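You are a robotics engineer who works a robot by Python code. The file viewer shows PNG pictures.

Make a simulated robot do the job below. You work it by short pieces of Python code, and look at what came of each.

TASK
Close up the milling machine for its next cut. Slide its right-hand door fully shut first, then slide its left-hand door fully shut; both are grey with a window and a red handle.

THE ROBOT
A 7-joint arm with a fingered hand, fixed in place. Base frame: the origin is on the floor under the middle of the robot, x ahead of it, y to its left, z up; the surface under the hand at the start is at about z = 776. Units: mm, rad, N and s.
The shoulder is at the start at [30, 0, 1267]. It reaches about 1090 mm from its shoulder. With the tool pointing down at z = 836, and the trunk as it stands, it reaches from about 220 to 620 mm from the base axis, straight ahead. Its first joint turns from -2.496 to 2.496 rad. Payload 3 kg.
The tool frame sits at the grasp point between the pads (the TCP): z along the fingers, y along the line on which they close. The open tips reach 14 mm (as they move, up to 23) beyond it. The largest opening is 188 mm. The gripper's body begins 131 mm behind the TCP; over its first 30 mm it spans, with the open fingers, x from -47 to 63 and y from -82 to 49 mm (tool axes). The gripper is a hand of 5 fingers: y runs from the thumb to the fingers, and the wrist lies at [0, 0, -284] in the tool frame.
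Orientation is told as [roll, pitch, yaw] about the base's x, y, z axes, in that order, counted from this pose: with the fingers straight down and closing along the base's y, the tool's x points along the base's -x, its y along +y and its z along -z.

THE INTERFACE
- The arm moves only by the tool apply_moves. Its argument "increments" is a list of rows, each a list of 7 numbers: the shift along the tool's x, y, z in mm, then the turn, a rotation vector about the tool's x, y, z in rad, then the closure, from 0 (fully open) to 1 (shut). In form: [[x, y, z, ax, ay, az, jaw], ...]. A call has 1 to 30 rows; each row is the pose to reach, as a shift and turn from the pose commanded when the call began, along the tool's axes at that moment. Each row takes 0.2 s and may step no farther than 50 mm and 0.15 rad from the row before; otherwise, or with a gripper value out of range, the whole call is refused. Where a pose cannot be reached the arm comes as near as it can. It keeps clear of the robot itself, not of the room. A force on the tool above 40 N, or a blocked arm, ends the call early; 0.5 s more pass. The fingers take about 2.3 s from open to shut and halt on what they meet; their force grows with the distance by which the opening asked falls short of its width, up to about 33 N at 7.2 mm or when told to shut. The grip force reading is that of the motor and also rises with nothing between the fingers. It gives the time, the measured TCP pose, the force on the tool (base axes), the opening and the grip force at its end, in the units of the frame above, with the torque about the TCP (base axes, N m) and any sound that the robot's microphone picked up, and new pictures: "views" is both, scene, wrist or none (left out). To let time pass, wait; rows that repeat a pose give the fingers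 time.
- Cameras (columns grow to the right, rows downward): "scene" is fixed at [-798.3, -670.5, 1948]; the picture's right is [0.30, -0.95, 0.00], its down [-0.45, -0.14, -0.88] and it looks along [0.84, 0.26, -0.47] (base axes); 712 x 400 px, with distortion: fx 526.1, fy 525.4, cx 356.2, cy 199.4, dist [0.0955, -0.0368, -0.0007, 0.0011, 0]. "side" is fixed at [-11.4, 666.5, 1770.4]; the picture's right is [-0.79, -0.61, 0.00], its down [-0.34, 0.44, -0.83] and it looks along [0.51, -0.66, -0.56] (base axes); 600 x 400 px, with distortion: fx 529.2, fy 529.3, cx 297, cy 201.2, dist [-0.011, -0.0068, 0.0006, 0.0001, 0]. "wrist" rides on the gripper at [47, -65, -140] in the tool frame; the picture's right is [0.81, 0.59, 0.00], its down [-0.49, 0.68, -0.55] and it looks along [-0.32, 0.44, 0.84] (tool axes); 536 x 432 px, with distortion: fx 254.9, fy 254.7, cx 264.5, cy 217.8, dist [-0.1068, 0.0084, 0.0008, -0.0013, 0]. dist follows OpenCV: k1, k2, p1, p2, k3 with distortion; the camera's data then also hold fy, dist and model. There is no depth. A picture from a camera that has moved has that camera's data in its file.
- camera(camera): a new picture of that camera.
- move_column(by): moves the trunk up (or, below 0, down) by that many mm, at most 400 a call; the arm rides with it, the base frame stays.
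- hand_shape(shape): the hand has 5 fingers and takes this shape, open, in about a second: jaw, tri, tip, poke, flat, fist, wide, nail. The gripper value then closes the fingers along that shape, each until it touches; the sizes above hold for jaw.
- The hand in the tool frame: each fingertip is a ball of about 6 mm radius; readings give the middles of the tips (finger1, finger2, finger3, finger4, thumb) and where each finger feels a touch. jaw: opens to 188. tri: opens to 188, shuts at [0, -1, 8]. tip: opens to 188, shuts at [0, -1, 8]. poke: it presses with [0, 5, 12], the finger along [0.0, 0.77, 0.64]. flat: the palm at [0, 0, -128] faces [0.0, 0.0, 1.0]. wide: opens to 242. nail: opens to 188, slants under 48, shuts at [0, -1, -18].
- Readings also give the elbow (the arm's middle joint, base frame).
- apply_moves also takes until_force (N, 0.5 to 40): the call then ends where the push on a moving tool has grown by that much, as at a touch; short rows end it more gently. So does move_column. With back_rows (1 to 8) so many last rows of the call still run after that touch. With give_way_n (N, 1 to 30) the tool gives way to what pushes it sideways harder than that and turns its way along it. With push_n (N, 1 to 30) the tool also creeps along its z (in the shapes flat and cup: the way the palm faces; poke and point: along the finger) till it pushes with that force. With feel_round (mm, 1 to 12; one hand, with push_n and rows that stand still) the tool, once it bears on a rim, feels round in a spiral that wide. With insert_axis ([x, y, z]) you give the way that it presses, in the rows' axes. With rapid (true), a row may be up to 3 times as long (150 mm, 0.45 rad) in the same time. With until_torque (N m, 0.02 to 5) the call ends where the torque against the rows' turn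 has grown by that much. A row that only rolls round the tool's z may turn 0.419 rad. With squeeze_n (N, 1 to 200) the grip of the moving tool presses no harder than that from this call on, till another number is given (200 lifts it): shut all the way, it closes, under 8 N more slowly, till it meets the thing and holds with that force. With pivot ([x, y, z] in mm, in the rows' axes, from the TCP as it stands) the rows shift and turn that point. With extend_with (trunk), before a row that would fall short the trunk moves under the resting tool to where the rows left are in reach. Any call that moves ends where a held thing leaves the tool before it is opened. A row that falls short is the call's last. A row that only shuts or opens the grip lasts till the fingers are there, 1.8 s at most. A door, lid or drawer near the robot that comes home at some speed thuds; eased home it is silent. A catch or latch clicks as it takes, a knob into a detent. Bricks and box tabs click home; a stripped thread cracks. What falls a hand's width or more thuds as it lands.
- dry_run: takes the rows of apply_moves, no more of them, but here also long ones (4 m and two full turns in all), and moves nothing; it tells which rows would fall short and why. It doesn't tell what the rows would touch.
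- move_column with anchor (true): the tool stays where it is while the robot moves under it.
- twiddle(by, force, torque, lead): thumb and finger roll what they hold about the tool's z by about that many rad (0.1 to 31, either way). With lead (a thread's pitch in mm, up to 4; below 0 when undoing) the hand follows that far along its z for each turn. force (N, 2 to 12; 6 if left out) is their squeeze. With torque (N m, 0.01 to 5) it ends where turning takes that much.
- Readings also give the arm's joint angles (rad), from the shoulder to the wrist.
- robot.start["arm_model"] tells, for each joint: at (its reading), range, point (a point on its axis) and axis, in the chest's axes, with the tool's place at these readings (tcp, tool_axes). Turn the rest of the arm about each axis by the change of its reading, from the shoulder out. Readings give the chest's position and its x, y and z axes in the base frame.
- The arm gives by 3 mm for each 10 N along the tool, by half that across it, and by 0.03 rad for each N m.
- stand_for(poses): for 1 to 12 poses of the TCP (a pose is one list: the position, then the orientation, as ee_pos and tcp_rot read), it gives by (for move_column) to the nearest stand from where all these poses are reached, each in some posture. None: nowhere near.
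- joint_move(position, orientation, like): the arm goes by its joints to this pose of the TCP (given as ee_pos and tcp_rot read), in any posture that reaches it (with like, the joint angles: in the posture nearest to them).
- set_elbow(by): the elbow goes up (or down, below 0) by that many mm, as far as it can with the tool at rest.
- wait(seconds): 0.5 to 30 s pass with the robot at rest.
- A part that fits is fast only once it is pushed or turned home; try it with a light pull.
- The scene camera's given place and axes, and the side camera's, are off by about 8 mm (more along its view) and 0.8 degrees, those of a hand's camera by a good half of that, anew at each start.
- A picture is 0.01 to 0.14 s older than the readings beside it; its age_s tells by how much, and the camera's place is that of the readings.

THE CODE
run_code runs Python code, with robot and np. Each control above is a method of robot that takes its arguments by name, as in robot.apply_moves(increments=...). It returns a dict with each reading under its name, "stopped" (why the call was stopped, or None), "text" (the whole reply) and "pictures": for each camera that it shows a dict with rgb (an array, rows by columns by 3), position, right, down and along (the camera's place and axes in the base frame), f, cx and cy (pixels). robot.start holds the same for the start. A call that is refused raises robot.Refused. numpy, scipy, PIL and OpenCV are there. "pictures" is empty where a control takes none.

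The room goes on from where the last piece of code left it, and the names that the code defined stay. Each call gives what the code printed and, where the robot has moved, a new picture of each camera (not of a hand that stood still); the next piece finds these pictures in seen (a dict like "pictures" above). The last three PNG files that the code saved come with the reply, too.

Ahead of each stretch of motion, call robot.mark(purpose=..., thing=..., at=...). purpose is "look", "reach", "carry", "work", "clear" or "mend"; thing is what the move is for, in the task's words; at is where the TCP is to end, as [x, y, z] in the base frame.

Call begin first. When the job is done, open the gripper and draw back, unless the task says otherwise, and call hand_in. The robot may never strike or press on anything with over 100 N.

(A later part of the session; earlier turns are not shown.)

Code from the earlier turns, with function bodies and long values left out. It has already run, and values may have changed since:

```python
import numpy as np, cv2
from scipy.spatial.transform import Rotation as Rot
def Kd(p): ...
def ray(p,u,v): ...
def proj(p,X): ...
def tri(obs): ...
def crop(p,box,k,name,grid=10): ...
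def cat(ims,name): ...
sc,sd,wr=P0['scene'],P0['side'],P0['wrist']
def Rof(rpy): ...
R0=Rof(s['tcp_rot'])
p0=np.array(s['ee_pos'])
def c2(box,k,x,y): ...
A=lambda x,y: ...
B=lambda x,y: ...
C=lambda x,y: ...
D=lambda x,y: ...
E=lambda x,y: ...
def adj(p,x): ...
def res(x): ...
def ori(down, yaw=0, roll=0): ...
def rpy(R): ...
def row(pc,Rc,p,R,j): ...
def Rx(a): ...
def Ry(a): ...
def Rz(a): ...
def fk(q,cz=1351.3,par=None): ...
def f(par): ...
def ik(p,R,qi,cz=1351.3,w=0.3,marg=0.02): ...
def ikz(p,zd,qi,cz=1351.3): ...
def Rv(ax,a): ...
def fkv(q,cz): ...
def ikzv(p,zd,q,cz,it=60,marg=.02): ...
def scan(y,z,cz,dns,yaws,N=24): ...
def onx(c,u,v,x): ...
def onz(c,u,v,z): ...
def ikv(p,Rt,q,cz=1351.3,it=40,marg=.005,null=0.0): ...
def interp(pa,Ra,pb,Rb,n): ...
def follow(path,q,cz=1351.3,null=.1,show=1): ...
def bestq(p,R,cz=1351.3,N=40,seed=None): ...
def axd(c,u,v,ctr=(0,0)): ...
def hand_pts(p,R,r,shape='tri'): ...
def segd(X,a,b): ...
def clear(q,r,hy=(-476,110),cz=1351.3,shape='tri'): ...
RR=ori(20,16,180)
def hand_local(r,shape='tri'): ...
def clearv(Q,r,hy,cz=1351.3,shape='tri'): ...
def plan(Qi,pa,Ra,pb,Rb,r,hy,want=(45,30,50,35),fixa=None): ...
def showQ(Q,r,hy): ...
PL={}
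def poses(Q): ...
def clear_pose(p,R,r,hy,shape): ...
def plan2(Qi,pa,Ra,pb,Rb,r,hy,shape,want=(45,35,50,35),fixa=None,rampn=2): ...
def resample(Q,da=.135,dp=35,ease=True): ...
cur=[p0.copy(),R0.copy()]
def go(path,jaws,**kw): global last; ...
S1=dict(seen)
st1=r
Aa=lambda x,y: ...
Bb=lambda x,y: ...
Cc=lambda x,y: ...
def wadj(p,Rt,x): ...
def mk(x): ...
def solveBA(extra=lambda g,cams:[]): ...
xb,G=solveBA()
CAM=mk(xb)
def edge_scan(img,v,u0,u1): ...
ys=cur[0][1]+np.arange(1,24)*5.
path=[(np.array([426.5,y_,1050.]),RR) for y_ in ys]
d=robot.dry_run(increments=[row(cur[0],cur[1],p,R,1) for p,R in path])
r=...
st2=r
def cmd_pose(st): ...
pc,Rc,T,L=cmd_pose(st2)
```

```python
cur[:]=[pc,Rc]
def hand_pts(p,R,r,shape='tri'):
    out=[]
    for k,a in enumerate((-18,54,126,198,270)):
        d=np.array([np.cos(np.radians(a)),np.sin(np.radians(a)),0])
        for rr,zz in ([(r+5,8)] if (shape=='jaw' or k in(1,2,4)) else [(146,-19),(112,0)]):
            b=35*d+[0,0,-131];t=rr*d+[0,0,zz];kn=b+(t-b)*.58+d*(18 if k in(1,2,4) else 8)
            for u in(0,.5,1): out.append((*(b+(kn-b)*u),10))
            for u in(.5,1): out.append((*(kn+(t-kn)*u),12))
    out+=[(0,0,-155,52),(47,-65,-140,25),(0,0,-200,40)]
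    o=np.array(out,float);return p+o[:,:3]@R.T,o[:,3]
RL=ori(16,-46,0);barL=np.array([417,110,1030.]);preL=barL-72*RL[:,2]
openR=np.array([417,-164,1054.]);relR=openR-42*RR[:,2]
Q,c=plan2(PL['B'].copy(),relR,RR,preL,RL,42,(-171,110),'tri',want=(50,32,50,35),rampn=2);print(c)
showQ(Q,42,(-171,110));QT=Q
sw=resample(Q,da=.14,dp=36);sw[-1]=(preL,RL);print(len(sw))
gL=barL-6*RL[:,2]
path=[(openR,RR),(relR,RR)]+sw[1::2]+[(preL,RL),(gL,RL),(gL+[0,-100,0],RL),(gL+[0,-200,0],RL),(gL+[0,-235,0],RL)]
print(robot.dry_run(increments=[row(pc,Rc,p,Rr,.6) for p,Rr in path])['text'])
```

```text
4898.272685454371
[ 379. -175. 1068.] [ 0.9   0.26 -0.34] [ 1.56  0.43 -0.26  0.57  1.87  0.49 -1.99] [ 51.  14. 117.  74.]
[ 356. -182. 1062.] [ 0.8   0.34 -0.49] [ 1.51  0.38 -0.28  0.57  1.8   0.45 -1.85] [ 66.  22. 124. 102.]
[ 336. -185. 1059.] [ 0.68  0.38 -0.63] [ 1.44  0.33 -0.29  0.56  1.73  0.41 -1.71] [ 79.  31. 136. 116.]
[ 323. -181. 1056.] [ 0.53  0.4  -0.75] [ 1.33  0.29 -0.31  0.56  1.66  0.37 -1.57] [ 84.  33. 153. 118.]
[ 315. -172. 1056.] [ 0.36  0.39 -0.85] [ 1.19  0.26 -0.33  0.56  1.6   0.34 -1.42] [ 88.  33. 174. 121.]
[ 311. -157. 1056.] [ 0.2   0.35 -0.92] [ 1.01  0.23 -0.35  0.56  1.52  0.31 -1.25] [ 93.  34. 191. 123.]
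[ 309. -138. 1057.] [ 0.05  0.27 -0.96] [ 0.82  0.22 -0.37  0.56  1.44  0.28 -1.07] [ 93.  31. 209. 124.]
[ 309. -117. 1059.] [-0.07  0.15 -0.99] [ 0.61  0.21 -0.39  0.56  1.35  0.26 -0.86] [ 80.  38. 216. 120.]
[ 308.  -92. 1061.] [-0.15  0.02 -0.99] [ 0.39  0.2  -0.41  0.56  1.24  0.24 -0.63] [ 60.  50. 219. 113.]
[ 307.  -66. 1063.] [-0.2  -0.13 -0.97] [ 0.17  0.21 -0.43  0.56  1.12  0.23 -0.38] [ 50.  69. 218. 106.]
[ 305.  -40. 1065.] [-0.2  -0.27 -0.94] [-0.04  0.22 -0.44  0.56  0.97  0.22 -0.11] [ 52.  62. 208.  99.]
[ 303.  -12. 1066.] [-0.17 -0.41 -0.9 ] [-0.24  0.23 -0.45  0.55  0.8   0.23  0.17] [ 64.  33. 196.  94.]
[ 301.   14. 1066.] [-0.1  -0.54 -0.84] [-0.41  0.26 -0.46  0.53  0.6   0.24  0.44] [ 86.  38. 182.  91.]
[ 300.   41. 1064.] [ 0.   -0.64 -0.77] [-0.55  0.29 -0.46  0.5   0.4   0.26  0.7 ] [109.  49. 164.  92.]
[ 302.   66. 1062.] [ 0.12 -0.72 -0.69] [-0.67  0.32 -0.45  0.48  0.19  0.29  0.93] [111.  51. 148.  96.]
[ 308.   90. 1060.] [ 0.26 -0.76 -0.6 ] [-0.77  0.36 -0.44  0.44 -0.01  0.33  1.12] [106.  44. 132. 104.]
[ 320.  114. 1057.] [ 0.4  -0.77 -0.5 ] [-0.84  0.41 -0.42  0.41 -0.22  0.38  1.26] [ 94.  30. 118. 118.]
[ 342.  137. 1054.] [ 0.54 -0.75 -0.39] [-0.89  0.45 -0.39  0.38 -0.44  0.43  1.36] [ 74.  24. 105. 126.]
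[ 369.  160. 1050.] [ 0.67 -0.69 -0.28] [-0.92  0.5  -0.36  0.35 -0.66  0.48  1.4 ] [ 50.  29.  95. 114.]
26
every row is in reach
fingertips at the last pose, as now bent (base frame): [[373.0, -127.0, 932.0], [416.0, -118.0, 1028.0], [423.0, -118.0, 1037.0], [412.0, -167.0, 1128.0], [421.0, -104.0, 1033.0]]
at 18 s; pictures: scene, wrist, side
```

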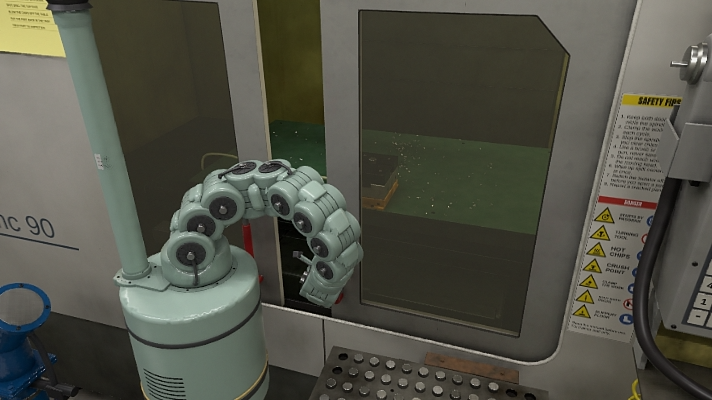

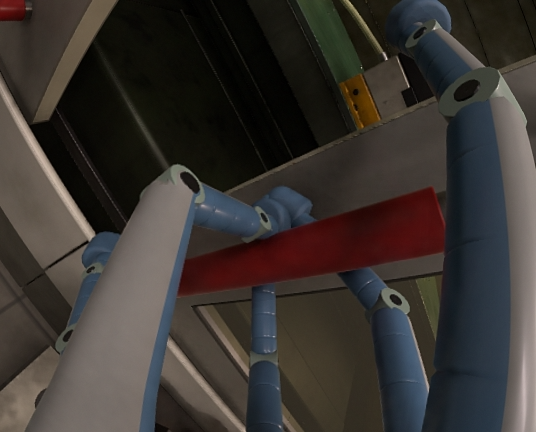

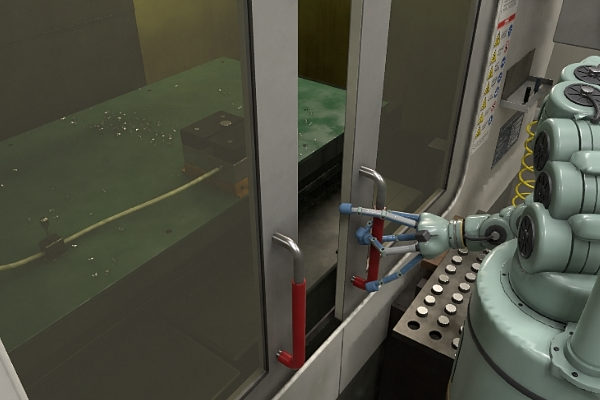

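```python
robot.mark(purpose='clear',thing="right-hand door's red handle",at=[float(v) for v in relR.round()])
P_=[(430,-148,1052),(426,-149,1052),(423,-152,1053),(420,-158,1053),openR,openR-8*RR[:,2],openR-21*RR[:,2],openR-35*RR[:,2],relR]
path=[(np.array(p,float),RR) for p in P_]
r=go(path,[.85,.75,.66,.6,.56,.56,.56,.56,.56])
print(r['ee_pos']-relR,np.degrees(Rot.from_matrix(Rof(r['tcp_rot'])@RR.T).as_rotvec()))
```

```text
clock: 20.8
ee_pos: [379.2, -177.1, 1068.4]
tcp_rot: [0.007, 1.219, -2.858]
ft_force: [-1.2, -0.6, 0.4]
wrist_torque: [0.0, 0.0, 0.0]
finger_gap: 83.2
grasp_force: 0.1
shape: tri
fingertips: [[137.7, -45.2, -17.8], [28.3, 39.4, 8.0], [-28.3, 38.3, 7.2], [-138.5, -45.8, -18.0], [0.1, -46.9, 6.6]]
joint angles: [1.34, 0.436, 0.358, 0.569, 1.077, 0.262, -1.944]
elbow: [-1.4, -333.0, 1342.2]
joints allow a turn about the tool's z of: [5.061, -1.396]
trunk travel left (down, up): [-362.0, 128.0]
chest position: [-0.2, -0.1, 1338.5]
chest axes: [[1.0, 0.0, -0.0001], [0.0, 1.0, 0.0], [0.0001, 0.0, 1.0]]
[ 0.138 -2.221  0.035] [-0.176  0.112 -0.128]
at 21 s; pictures: scene, wrist, side
```

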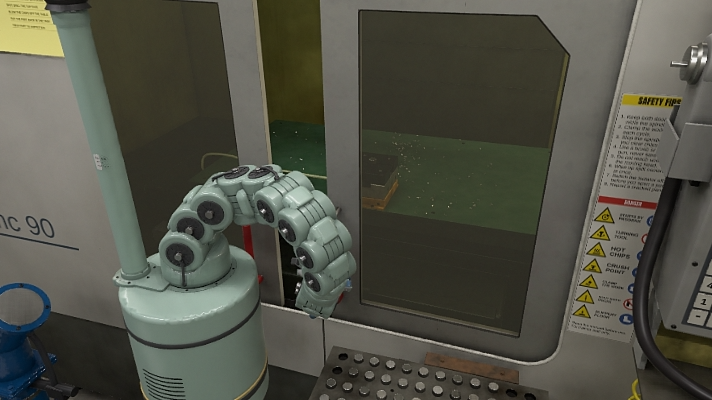

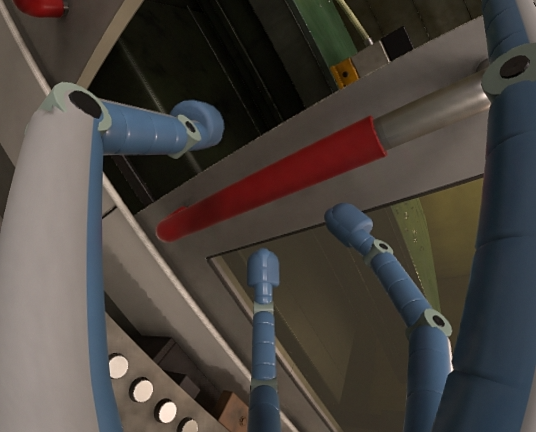

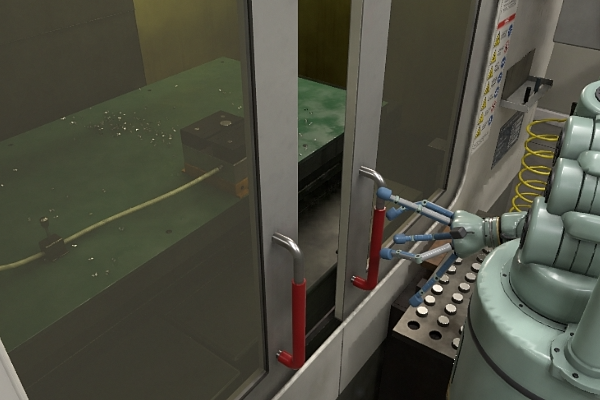

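```python
S3=dict(seen);st3=r
e=[onx('scene',edge_scan(seen['scene']['rgb'],v,312,340),v,471)[1] for v in(20,60,100)];print(e)
cur[0]=relR+np.array([0,-1.5,0])
if abs(np.mean(e)+140.2)<1.5:
    d=robot.dry_run(increments=[row(cur[0],cur[1],p,R,.6) for p,R in sw]);print(d['text'])
    if 'every row' in d['text']:
        robot.mark(purpose='reach',thing="left-hand door's red handle",at=[float(v) for v in gL.round()])
        r=go(sw,list(np.interp(np.arange(len(sw)),[0,8],[.57,.64])))
        print(r['ee_pos']-preL,np.degrees(Rot.from_matrix(Rof(r['tcp_rot'])@RL.T).as_rotvec()))
```

```text
[np.float64(-140.5), np.float64(-140.1), np.float64(-140.1)]
every row is in reach
fingertips at the last pose, as now bent (base frame): [[298.0, 169.0, 922.0], [397.0, 188.0, 1020.0], [407.0, 178.0, 1074.0], [351.0, 115.0, 1187.0], [340.0, 124.0, 1047.0]]
clock: 26.5
ee_pos: [369.3, 163.1, 1049.4]
tcp_rot: [-0.024, -1.294, -0.778]
ft_force: [0.4, 0.5, -0.5]
wrist_torque: [0.0, -0.01, 0.0]
finger_gap: 67.0
grasp_force: 0.1
shape: tri
fingertips: [[137.8, -45.1, -19.2], [23.0, 32.7, 8.3], [-23.0, 32.0, 8.1], [-139.2, -44.3, -18.0], [-0.1, -40.4, 7.9]]
joint angles: [-0.675, 0.499, -0.548, 0.314, -0.522, 0.518, 1.326]
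elbow: [124.1, 346.8, 1336.3]
joints allow a turn about the tool's z of: [1.571, -4.363]
trunk travel left (down, up): [-362.0, 128.0]
chest position: [-0.4, -0.1, 1338.0]
chest axes: [[1.0, 0.0, 0.0], [0.0, 1.0, 0.0], [0.0, 0.0, 1.0]]
[ 0.378  3.314 -0.446] [-0.366  0.169  0.102]
at 27 s; pictures: scene, wrist, side
```

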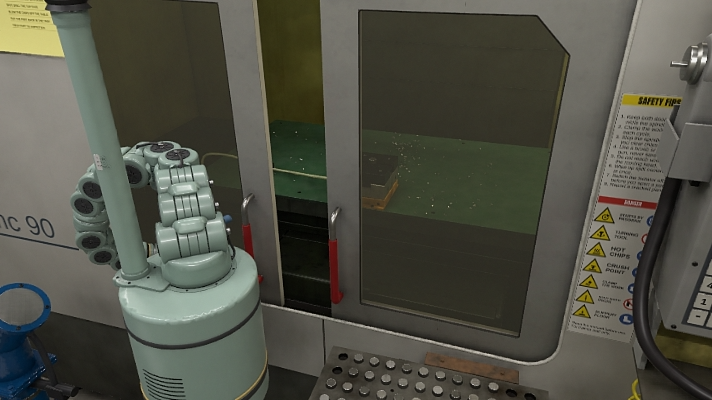

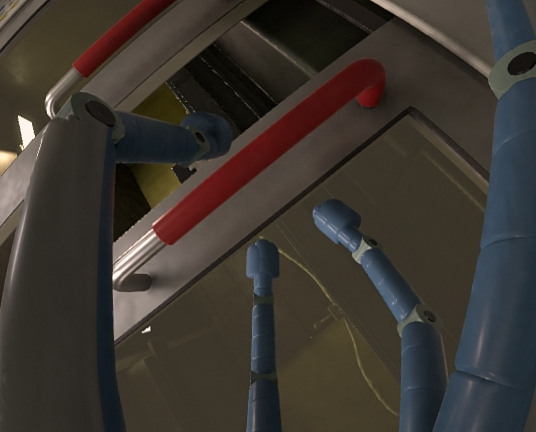

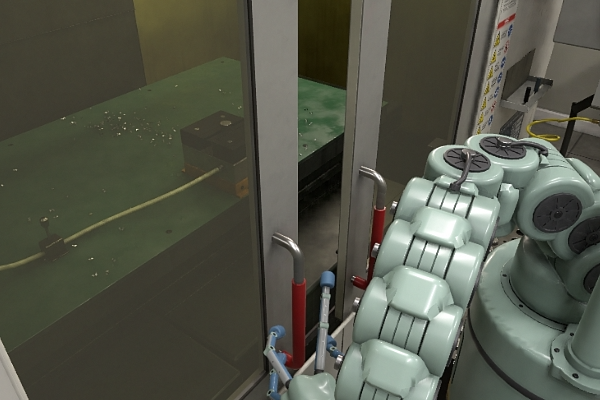

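```python
st4=r;S4=dict(seen)
def wcam(pic,st): return wadj(pic,Rof(st['tcp_rot']),xb[12:18])
def redfit(pic,st,guess,zs=(950,980,1010,1040,1070,1100,1120)):
    c=wcam(pic,st);im=pic['rgb'].astype(float);m=((im[...,0]>1.9*im[...,1])&(im[...,0]>35)&(im[...,0]>1.9*im[...,2])).astype(np.float32)
    o=np.array(c['position']);d=np.array(guess)-o[:2];dist=np.linalg.norm(d);d/=dist;n=np.array([-d[1],d[0]]);out=[]
    for z in zs:
        ts=np.arange(-25,25,.2);X=np.c_[np.array(guess)+ts[:,None]*n,np.full(len(ts),z)];uv=proj(c,X).astype(np.float32)
        v=cv2.remap(m,uv[None,:,0],uv[None,:,1],cv2.INTER_LINEAR)[0];k=ts[v>.5]
        if len(k): out.append((z,k.mean(),k.max()-k.min()))
    print('cam',o.round(1),'dir',d,'normal',n,'dist',round(dist));print(np.array(out).round(1))
redfit(seen['wrist'],st4,(417,110))
redfit(S1['wrist'],st1,(417,-474.4))
redfit(S3['wrist'],st3,(417,-172.4))
CAM['w4']=wcam(seen['wrist'],st4)
print(tri([(CAM['w4'],164,230),(CAM['side'],298.5,280.5),(CAM['scene'],245.5,224)]))
print(cmd_pose(st4)[0],preL)
```

```text
cam [ 232.7  219.4 1041.5] dir [ 0.86 -0.51] normal [0.51 0.86] dist 214
[[ 950.    -1.    23.2]
 [ 980.    -0.6   23.6]
 [1010.    -0.7   23.4]
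 [1040.    -0.4   23.6]
 [1070.    -0.3   23.8]
 [1100.    -0.6   22.8]
 [1120.     0.2   22.4]]
cam [ 222.9 -467.5 1163.1] dir [ 0.999 -0.035] normal [0.035 0.999] dist 194
[[ 950.    -0.1   23.4]
 [ 980.    -0.3   23.4]
 [1010.    -0.2   24. ]
 [1040.    -0.4   23.6]
 [1070.    -0.2   24.4]
 [1100.    -0.3   24.6]
 [1120.    -0.4   24. ]]
cam [ 261.9 -148.4 1154. ] dir [ 0.988 -0.153] normal [0.153 0.988] dist 157
[[ 950.    -0.7   26.6]
 [ 980.    -2.7   23. ]
 [1010.    -2.3   23.4]
 [1040.    -2.3   24.2]
 [1070.    -2.3   23.8]
 [1100.    -2.4   24. ]
 [1120.    -2.5   23.8]]
(array([ 417.4,  109.1, 1132.7]), [2.4, 0.3, 2.2])
[ 368.855  161.081 1049.174] [ 368.922  159.786 1049.846]
at 27 s; pictures: scene, wrist, side
```

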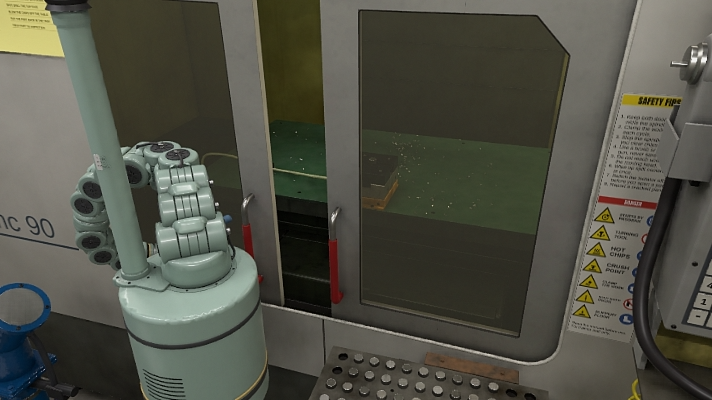

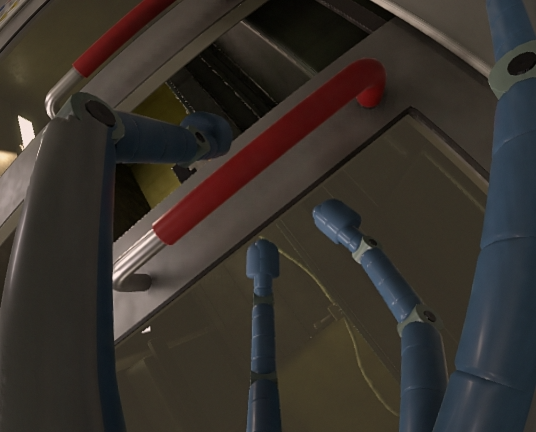

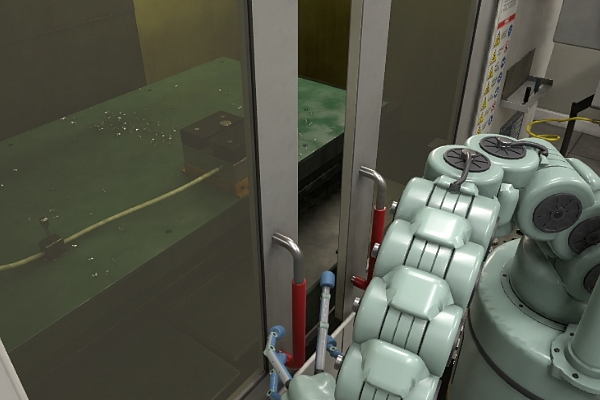

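```python
cur[:]=[np.array([369.,161.6,1049.3]),RL]
barL=np.array([417,109.4,1030.]);gL=barL-5*RL[:,2]
a=cur[0].copy()
path=[(a+(gL-a)*t,RL) for t in(.1,.28,.48,.68,.86,.96,1)]+[(gL,RL)]
r=go(path,[.64,.64,.64,.64,.66,.69,.72,1],squeeze_n=20)
```

```text
clock: 30.1
ee_pos: [416.0, 111.9, 1029.2]
tcp_rot: [-0.022, -1.292, -0.779]
ft_force: [3.3, -1.2, 0.5]
wrist_torque: [0.01, -0.03, 0.01]
finger_gap: 24.6
grasp_force: 20.1
shape: tri
fingertips: [[123.9, -39.9, -6.0], [11.4, 14.9, 6.9], [-9.0, 12.9, 6.9], [-120.6, -38.2, -2.8], [-0.5, -16.0, 6.5]]
touch: [-, [10.6, 10.7, 6.6], [-8.6, 10.5, 5.6], -, [-0.3, -13.3, 6.2]]
joint angles: [-0.642, 0.508, -0.478, 0.365, -0.709, 0.457, 1.44]
elbow: [168.0, 332.9, 1320.1]
joints allow a turn about the tool's z of: [1.571, -4.538]
trunk travel left (down, up): [-362.0, 128.0]
chest position: [0.4, 0.1, 1340.8]
chest axes: [[1.0, 0.0, -0.0003], [0.0, 1.0, 0.0001], [0.0003, -0.0001, 1.0]]
at 30 s; pictures: scene, wrist, side
```

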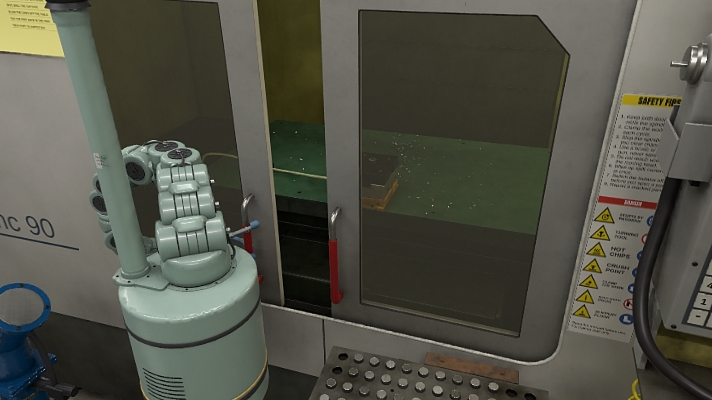

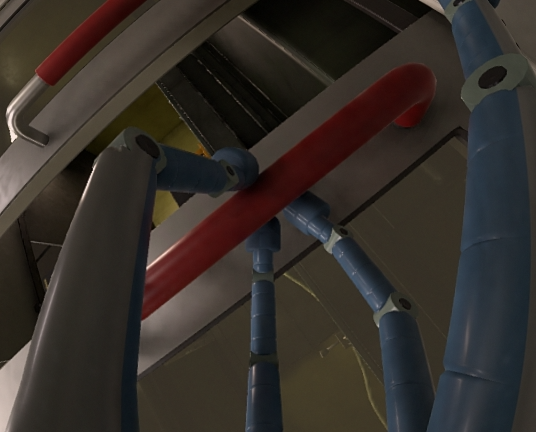

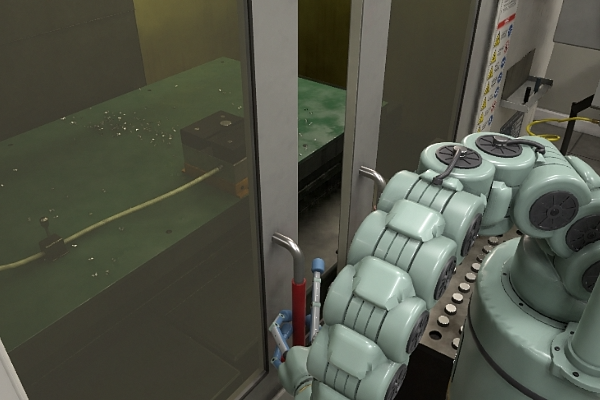

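```python
robot.mark(purpose='work',thing='left-hand door',at=[415,-72,1030])
steps=np.array([3,7,12,16,18,18,18,18,16,12,7]);ys=cur[0][1]-np.cumsum(steps)
path=[(np.array([415.,y_,cur[0][2]]),RL) for y_ in ys];print(ys[-1])
r=go(path,1)
```

```text
-32.14263101785268
clock: 31.7
ee_pos: [425.1, 74.3, 1031.2]
tcp_rot: [0.019, -1.299, -0.828]
ft_force: [10.0, 0.2, -2.9]
wrist_torque: [-0.07, -0.15, -0.33]
finger_gap: 17.3
grasp_force: 19.8
shape: tri
fingertips: [[103.0, -33.1, 5.2], [4.8, 6.8, 5.6], [-4.8, 5.9, 3.7], [-103.2, -32.9, 4.6], [-0.1, 2.5, -0.9]]
touch: [-, [15.4, 19.3, -10.3], -, -, -]
joint angles: [-0.59, 0.501, -0.504, 0.396, -0.717, 0.426, 1.517]
elbow: [176.4, 316.3, 1316.0]
joints allow a turn about the tool's z of: [1.396, -4.712]
trunk travel left (down, up): [-364.0, 126.0]
chest position: [1.2, 0.4, 1340.5]
chest axes: [[1.0, 0.0, -0.0008], [0.0, 1.0, -0.0004], [0.0008, 0.0004, 1.0]]
stopped in row 6: the held thing left the tool; the commanded pose is now the measured one
at 32 s; pictures: scene, wrist, side
```

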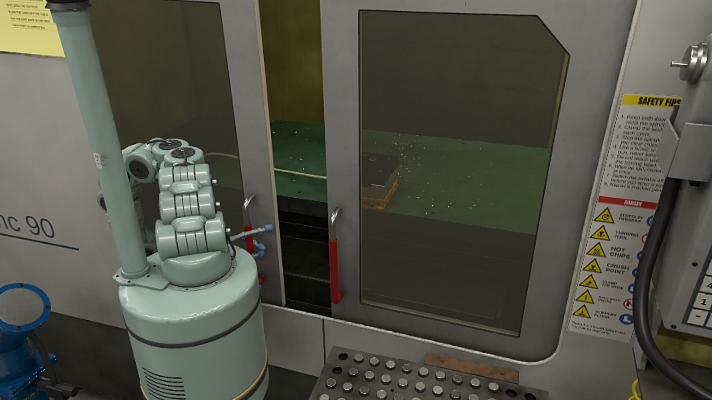

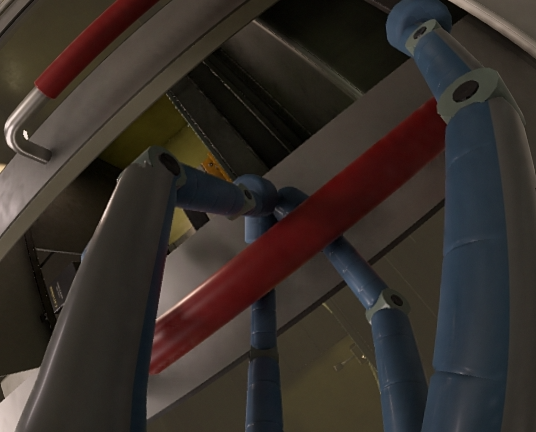

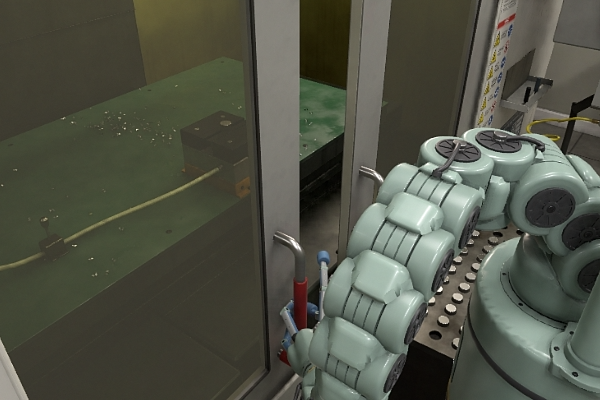

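```python
st5=r;S5=dict(seen)
pc,Rc,T,L=cmd_pose(st5);print(pc,np.degrees(Rot.from_matrix(Rc@RL.T).as_rotvec()),np.degrees(Rot.from_matrix(Rof(st5['tcp_rot'])@RL.T).as_rotvec()))
def Ledge(pic,u0,u1):
    return [onx('side',edge_scan(pic['rgb'],v,u0,u1),v,470)[1] for v in(20,60,100)]
print(Ledge(S4['side'],290,310),Ledge(S5['side'],290,310))
redfit(S5['wrist'],st5,(417,103),zs=(970,990,1010,1040,1060))
RP=ori(12,-66,0)
for y in(140,50,-55,-75):
    print(y,bestq([408.5,y,1036],RP,cz=1340,N=16,seed=np.array(st5['joint angles'])))
```

```text
[ 423.208   74.413 1031.268] [-0.27   0.369 -2.027] [-0.108 -0.508 -0.393]
[np.float64(42.0), np.float64(42.1), np.float64(42.5)] [np.float64(37.9), np.float64(37.9), np.float64(38.5)]
cam [ 289.2  129.  1022.4] dir [ 0.98  -0.199] normal [0.199 0.98 ] dist 130
[[ 970.    -0.4   24.4]
 [ 990.    -0.3   23.8]
 [1010.    -0.7   23. ]
 [1040.    -0.2   24. ]
 [1060.     0.1   24.2]]
140 (np.float64(0.13352696863999147), array([-1.083,  0.575, -0.025,  0.215, -0.851,  0.58 ,  1.157]), np.float64(431.44150977848113))
50 (np.float64(0.2102687454357811), array([-0.879,  0.534, -0.108,  0.33 , -0.872,  0.503,  1.401]), np.float64(405.6445698550698))
-55 (np.float64(0.24009604104986537), array([-0.553,  0.518, -0.283,  0.416, -0.885,  0.435,  1.627]), np.float64(350.8218012502132))
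-75 (np.float64(0.24231107589492118), array([-0.676,  0.517, -0.133,  0.44 , -1.087,  0.425,  1.723]), np.float64(343.04021266425485))
at 34 s; pictures: scene, wrist, side
```

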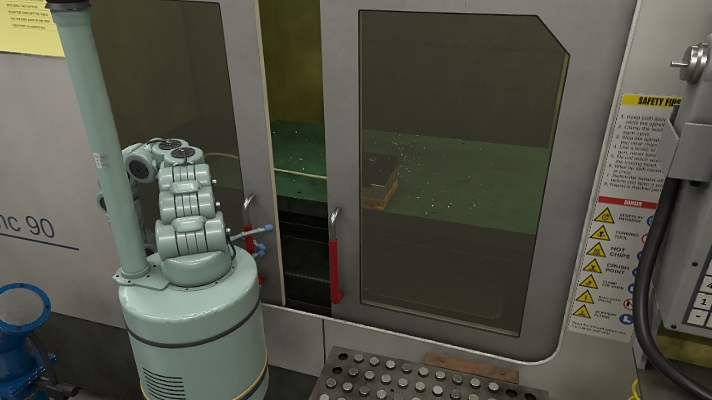

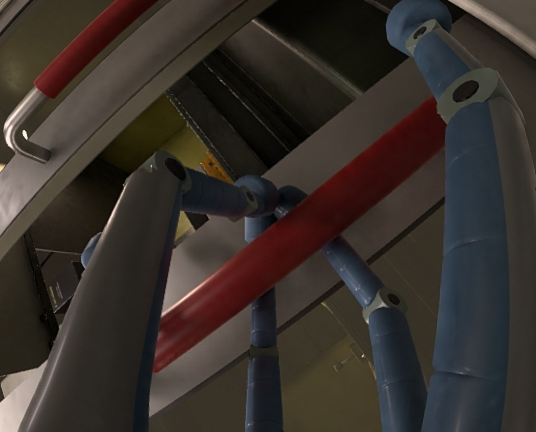

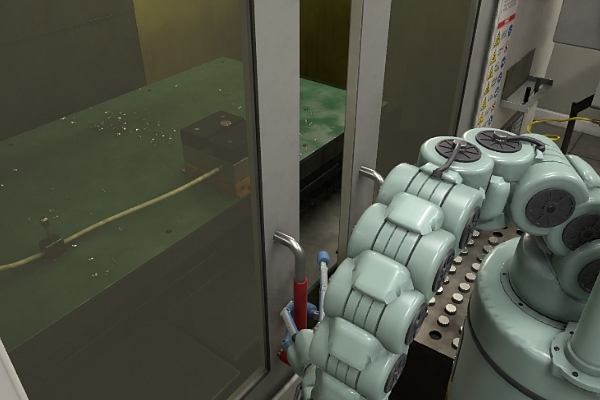

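```python
c_=robot.camera(camera='wrist');print(c_['text']);print(list(c_))
pic=c_['pictures']['wrist'];p5=S5['wrist']
Rw=np.array([pic['right'],pic['down'],pic['along']]).T;Rw5=np.array([p5['right'],p5['down'],p5['along']]).T
Rw0=np.array([wr['right'],wr['down'],wr['along']]).T;Rct=R0.T@Rw0;pct=R0.T@(np.array(wr['position'])-p0)
Rnow=Rw@Rct.T;print(np.array(pic['position'])-Rnow@pct,np.degrees(Rot.from_matrix(Rnow@RL.T).as_rotvec()))
d=robot.dry_run(increments=[[0,0,0,0,0,0,1]]);Ta=np.array(d['fingertips at the last pose, as now bent (base frame)'])
M=[]
for k in range(3):
    v=[0,0,0,0,0,0,1];v[k]=-600
    Tb=np.array(robot.dry_run(increments=[v])['fingertips at the last pose, as now bent (base frame)']);M.append((Ta-Tb).mean(0)/600)
M=np.array(M).T;U,_,Vt=np.linalg.svd(M);Rc=U@Vt;print(M,np.degrees(Rot.from_matrix(Rc@RL.T).as_rotvec()))
print(Ta-np.array(st5['fingertips'])@Rc.T)
```

```text
taken
['stopped', 'text', 'taken', 'pictures']
[ 425.683   73.749 1030.365] [ 0.019 -0.446 -0.148]
[[-0.187  0.717  0.672]
 [ 0.198  0.698 -0.689]
 [-0.962  0.004 -0.272]] [ 0.029 -0.322  0.221]
[[ 421.471   75.268 1031.67 ]
 [ 422.261   75.164 1031.113]
 [ 424.389   74.384 1031.363]
 [ 422.205   74.551 1032.095]
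 [ 423.794   73.656 1030.648]]
at 38 s; pictures: scene, wrist, side
```

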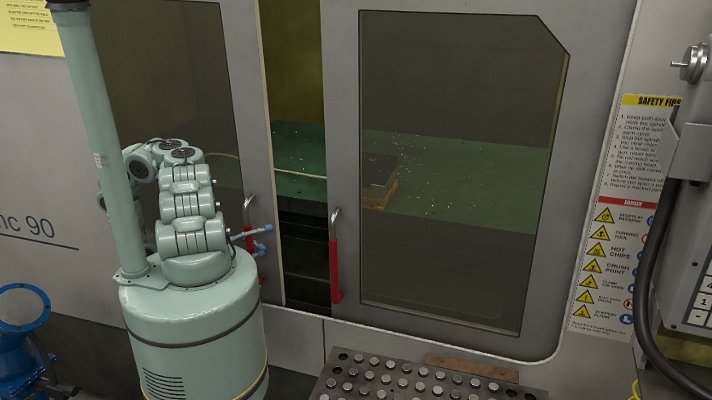

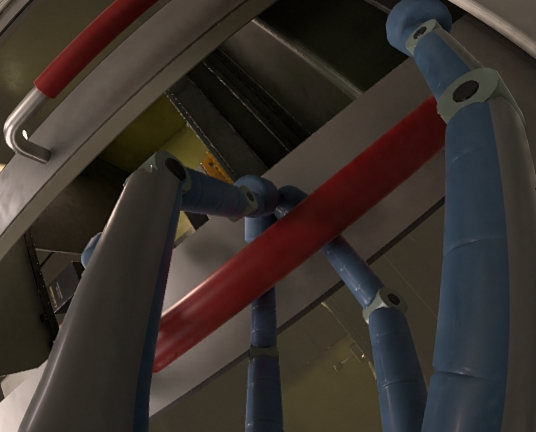

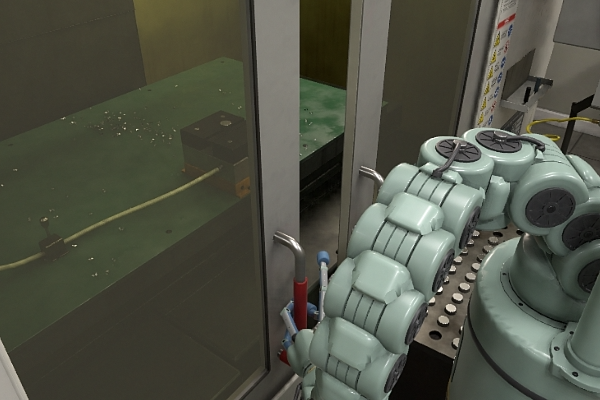

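```python
cur[:]=[np.array([421.8,75,1031.8]),Rc]
P_=[(421,77,1032),(420,82,1032),(418,89,1032),(416,98,1033),(413.5,108,1034),(411,118,1035),(409.5,126,1036),(408.7,131,1036),(408.5,133.5,1036),(408.5,133.5,1036)]
fr=[0,.03,.12,.28,.48,.68,.85,.96,1,1]
J_=[.86,.77,.7,.68,.68,.68,.75,.84,.92,.945]
rv=Rot.from_matrix(Rc.T@RP).as_rotvec()
path=[(np.array(p,float),Rc@Rot.from_rotvec(rv*t).as_matrix()) for p,t in zip(P_,fr)]
for (p,R),j in zip(path,J_):
    rr=6+94*(1-j);tips=np.array([[.59*rr,.81*rr,8],[-.59*rr,.81*rr,8],[0,-rr,8],[-103,-33,5],[-135,-44,-16]]);X=p+tips@R.T
    print(p,(np.hypot(X[:,0]-417,X[:,1]-104)-18).round(),X[:,0].max().round())
d=robot.dry_run(increments=[row(cur[0],cur[1],p,R,.9) for p,R in path+[(np.array([408.5,y,1036]),RP) for y in(50,-20,-75)]]);print(d['text'])
if 'every row' in d['text']:
    robot.mark(purpose='mend',thing="left-hand door's red handle",at=[408.5,133.5,1036])
    r=go(path,J_,squeeze_n=200)
```

```text
[ 421.   77. 1032.] [ 9. 15. 28. 56. 57.] 440.0
[ 420.   82. 1032.] [ 5. 14. 30. 51. 52.] 445.0
[ 418.   89. 1032.] [ 5. 13. 30. 43. 45.] 447.0
[ 416.   98. 1033.] [ 8. 12. 24. 33. 36.] 447.0
[ 413.5  108.  1034. ] [11. 12. 19. 24. 28.] 445.0
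[ 411.  118. 1035.] [15. 13. 17. 16. 24.] 443.0
[ 409.5  126.  1036. ] [15. 12. 12. 12. 24.] 436.0
[ 408.7  131.  1036. ] [13.  9.  9. 11. 25.] 429.0
[ 408.5  133.5 1036. ] [11.  8.  6. 11. 26.] 422.0
[ 408.5  133.5 1036. ] [ 9.  7.  6. 11. 26.] 421.0
every row is in reach
fingertips at the last pose, as now bent (base frame): [[371.0, -73.0, 934.0], [418.0, -76.0, 1029.0], [418.0, -79.0, 1040.0], [389.0, -113.0, 1136.0], [412.0, -76.0, 1036.0]]
clock: 43.2
ee_pos: [409.5, 133.2, 1035.7]
tcp_rot: [0.0, -1.364, -1.15]
ft_force: [0.3, 0.3, -0.1]
wrist_torque: [0.04, 0.0, 0.04]
finger_gap: 8.8
grasp_force: 0.0
shape: tri
fingertips: [[136.3, -45.0, -18.2], [6.6, 8.2, 6.7], [-6.5, 8.1, 7.5], [-136.7, -45.1, -17.4], [0.8, -9.3, 6.9]]
joint angles: [-0.7, 0.562, -0.291, 0.215, -0.75, 0.621, 1.21]
elbow: [233.0, 354.6, 1286.7]
joints allow a turn about the tool's z of: [1.745, -4.189]
trunk travel left (down, up): [-364.0, 126.0]
chest position: [-0.5, 0.9, 1319.7]
chest axes: [[1.0, 0.0, -0.0001], [0.0, 1.0, 0.0002], [0.0001, -0.0002, 1.0]]
at 43 s; pictures: scene, wrist, side
```

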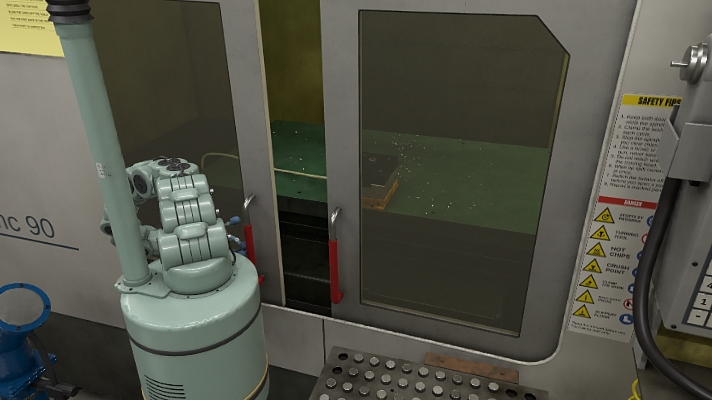

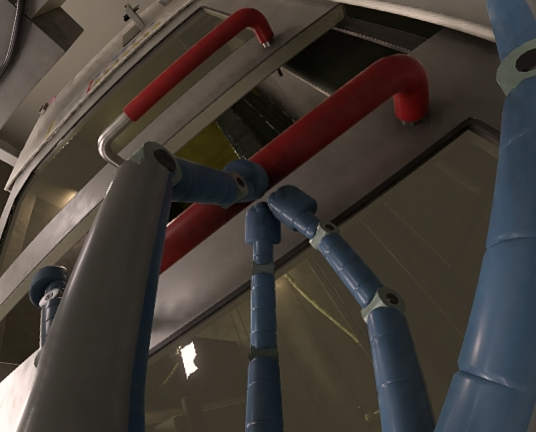

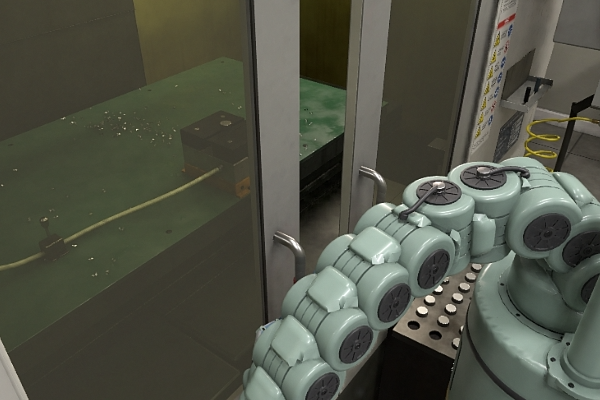

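```python
st6=r
redfit(seen['wrist'],st6,(417,104),zs=(950,970,990,1080,1100))
print(Ledge(seen['side'],290,310))
robot.mark(purpose='work',thing='left-hand door',at=[409,-56,1036])
steps=np.array([3,4,5,6,7,8,8,8,7,5]);ys=cur[0][1]-np.cumsum(steps)
r=go([(np.array([408.5,y_,1036]),RP) for y_ in ys],.945)
```

```text
cam [ 299.   231.1 1018.6] dir [ 0.68  -0.733] normal [0.733 0.68 ] dist 173
[[ 950.    -0.9   23.8]
 [ 970.    -1.1   23.8]
 [ 990.    -1.2   24.8]
 [1080.    -0.8   23.2]
 [1100.    -0.1   23.2]]
[np.float64(38.0), np.float64(38.0), np.float64(37.9)]
clock: 45.7
ee_pos: [409.4, 78.7, 1036.2]
tcp_rot: [0.017, -1.356, -1.161]
ft_force: [-1.3, 10.5, -0.4]
wrist_torque: [0.0, 0.01, 0.04]
finger_gap: 14.9
grasp_force: 4.6
shape: tri
fingertips: [[127.1, -40.5, -8.7], [8.5, 10.8, 8.4], [-9.4, 13.0, 8.4], [-127.4, -42.0, -10.3], [0.1, -10.9, 6.8]]
touch: [-, [10.4, 9.2, 15.3], [-11.4, 11.3, 14.0], -, [-1.1, -10.8, 10.5]]
joint angles: [-0.721, 0.513, -0.267, 0.311, -0.717, 0.538, 1.326]
elbow: [234.2, 339.5, 1301.8]
joints allow a turn about the tool's z of: [1.571, -4.189]
trunk travel left (down, up): [-344.0, 146.0]
chest position: [-0.3, 1.4, 1312.0]
chest axes: [[1.0, 0.0, 0.0], [0.0, 1.0, -0.0008], [0.0, 0.0008, 1.0]]
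at 46 s; pictures: scene, wrist, side
```

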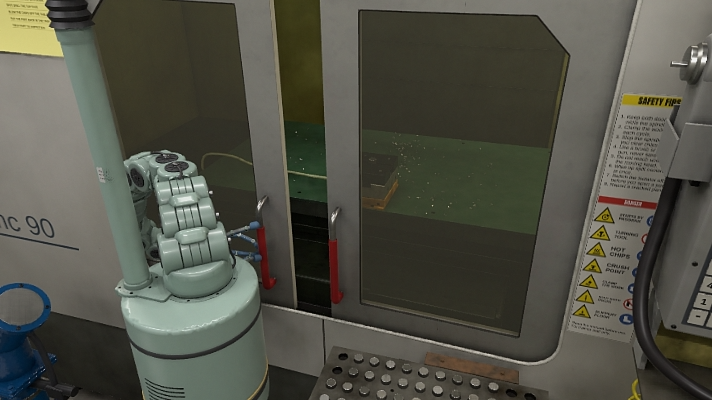

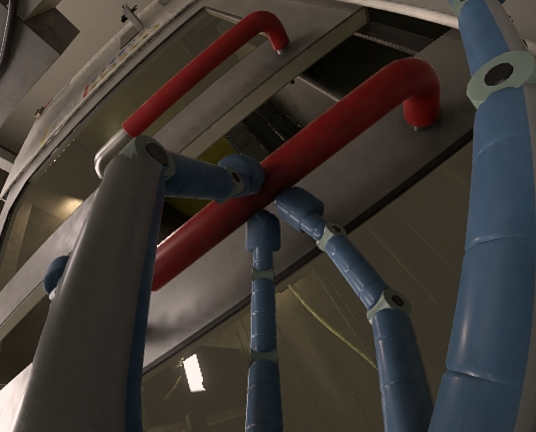

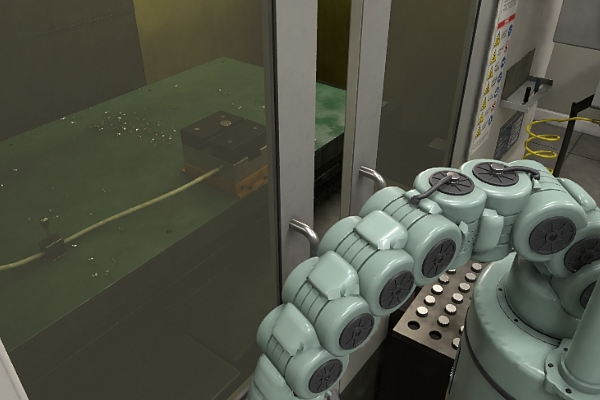

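```python
eL=np.mean(Ledge(seen['side'],305,325));print(eL)
left=eL+140.2;print('left',left)
steps=np.array([4,8,12,14,14,14,14,12,9,6.]);steps*=(left-24)/steps.sum();ys=cur[0][1]-np.cumsum(steps)
r=go([(np.array([408.5,y_,1036]),RP) for y_ in ys],.955)
if r['stopped'] is None and 4<r['ft_force'][1]<18 and r['finger_gap']<20:
    ys=cur[0][1]-np.arange(1,12)*4.
    r=go([(np.array([408.5,y_,1036]),RP) for y_ in ys],.96,until_force=12)
```

```text
-6.066666666666667
left 134.13333333333333
clock: 48.1
ee_pos: [408.7, -31.7, 1035.4]
tcp_rot: [0.013, -1.357, -1.156]
ft_force: [-1.6, 11.5, -0.4]
wrist_torque: [0.08, 0.08, 0.04]
finger_gap: 15.3
grasp_force: 4.6
shape: tri
fingertips: [[128.8, -42.2, -9.9], [8.5, 10.8, 8.4], [-9.4, 13.0, 8.4], [-128.6, -42.2, -11.3], [0.1, -10.9, 6.8]]
touch: [-, [11.4, 9.3, 14.5], [-12.5, 11.2, 13.5], -, [-1.4, -10.3, 9.8]]
joint angles: [-0.599, 0.483, -0.307, 0.424, -0.782, 0.429, 1.545]
elbow: [255.8, 297.0, 1301.7]
joints allow a turn about the tool's z of: [1.571, -4.538]
trunk travel left (down, up): [-334.0, 156.0]
chest position: [-0.2, 1.3, 1312.0]
chest axes: [[1.0, 0.0, -0.0001], [0.0, 1.0, -0.0008], [0.0001, 0.0008, 1.0]]
clock: 50.1
ee_pos: [407.8, -50.2, 1036.5]
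tcp_rot: [0.032, -1.356, -1.178]
ft_force: [1.3, 5.5, 0.2]
wrist_torque: [0.04, 0.03, 0.07]
finger_gap: 13.8
grasp_force: 5.0
shape: tri
fingertips: [[128.8, -42.2, -9.9], [5.4, 8.5, 6.8], [-8.3, 11.5, 7.2], [-128.2, -42.5, -10.3], [0.2, -10.7, 5.7]]
touch: [-, [9.1, 5.5, 14.3], [-11.2, 10.2, 14.9], -, [-3.4, -10.1, 11.2]]
joint angles: [-0.562, 0.482, -0.325, 0.44, -0.794, 0.414, 1.587]
elbow: [257.4, 287.4, 1301.3]
joints allow a turn about the tool's z of: [1.571, -4.538]
trunk travel left (down, up): [-334.0, 156.0]
chest position: [0.2, -0.1, 1311.0]
chest axes: [[1.0, 0.0, 0.0], [0.0, 1.0, -0.0002], [0.0, 0.0002, 1.0]]
heard: click
stopped in row 7: the force on the tool changed by as much as was asked; the commanded pose now lies on the row's line, as far along as the tool got
at 50 s; pictures: scene, wrist, side
```

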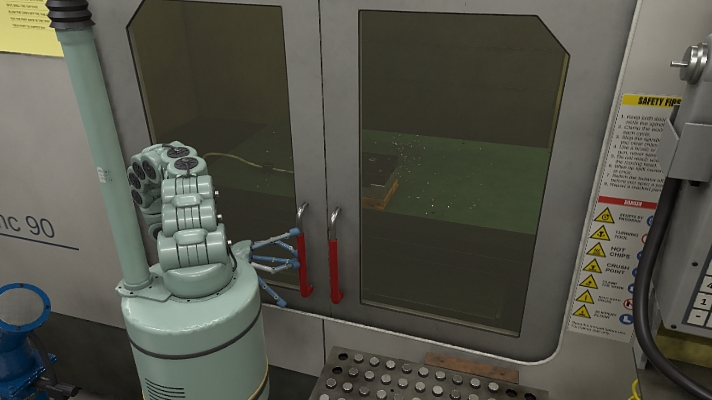

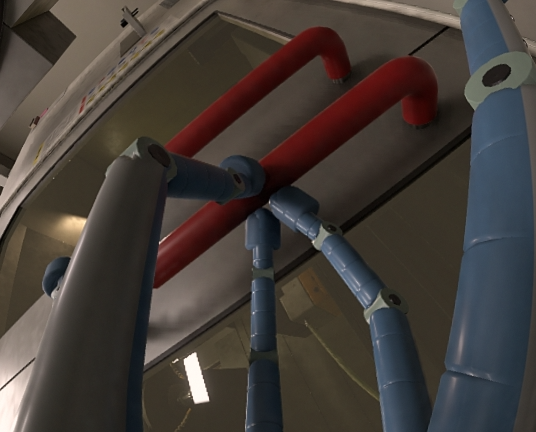

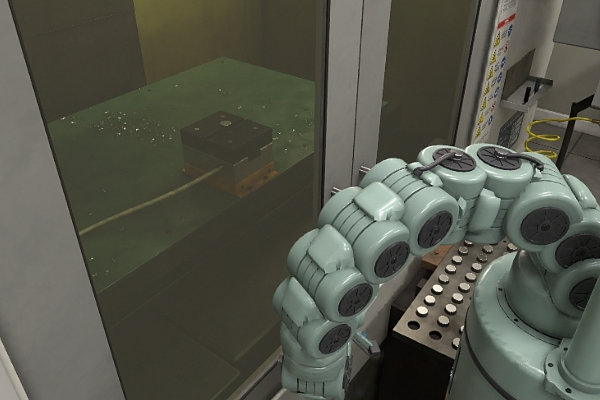

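```python
st7=r;S7=dict(seen)
cat([crop(seen['scene'],(270,0,380,160),6,None),crop(seen['side'],(310,0,410,160),6,None)],'a.png')
crop(seen['scene'],(270,180,380,340),6,'b.png')
for nm,pic in(('before',S3['scene']),('now',seen['scene'])):
    print(nm,pic['rgb'][58:63,314:328].mean((0,2)).round())
print('R window edge',[onx('scene',edge_scan(p['rgb'],v,352,361),v,471)[1] for p in(S3['scene'],seen['scene']) for v in(40,100)])
redfit(seen['wrist'],st7,(417,-73.5),zs=(950,970,990,1080))
```

```text
before [ 54.  54.  54.  55.  54.  54.  53.  55.  97. 111. 109. 109. 110. 109.]
now [112. 112. 112. 111. 111. 114.  95.  26.  96. 113. 109. 109. 109. 109.]
R window edge [np.float64(-237.5), np.float64(-239.5), np.float64(-237.6), np.float64(-239.5)]
cam [ 299.7   46.  1019.1] dir [ 0.701 -0.714] normal [0.714 0.701] dist 167
[[ 950.    -3.    37.6]
 [ 970.     0.6   24. ]
 [ 990.    -0.4   21.6]
 [1080.     0.5   23.4]]
at 50 s; pictures: a.png, b.png
```

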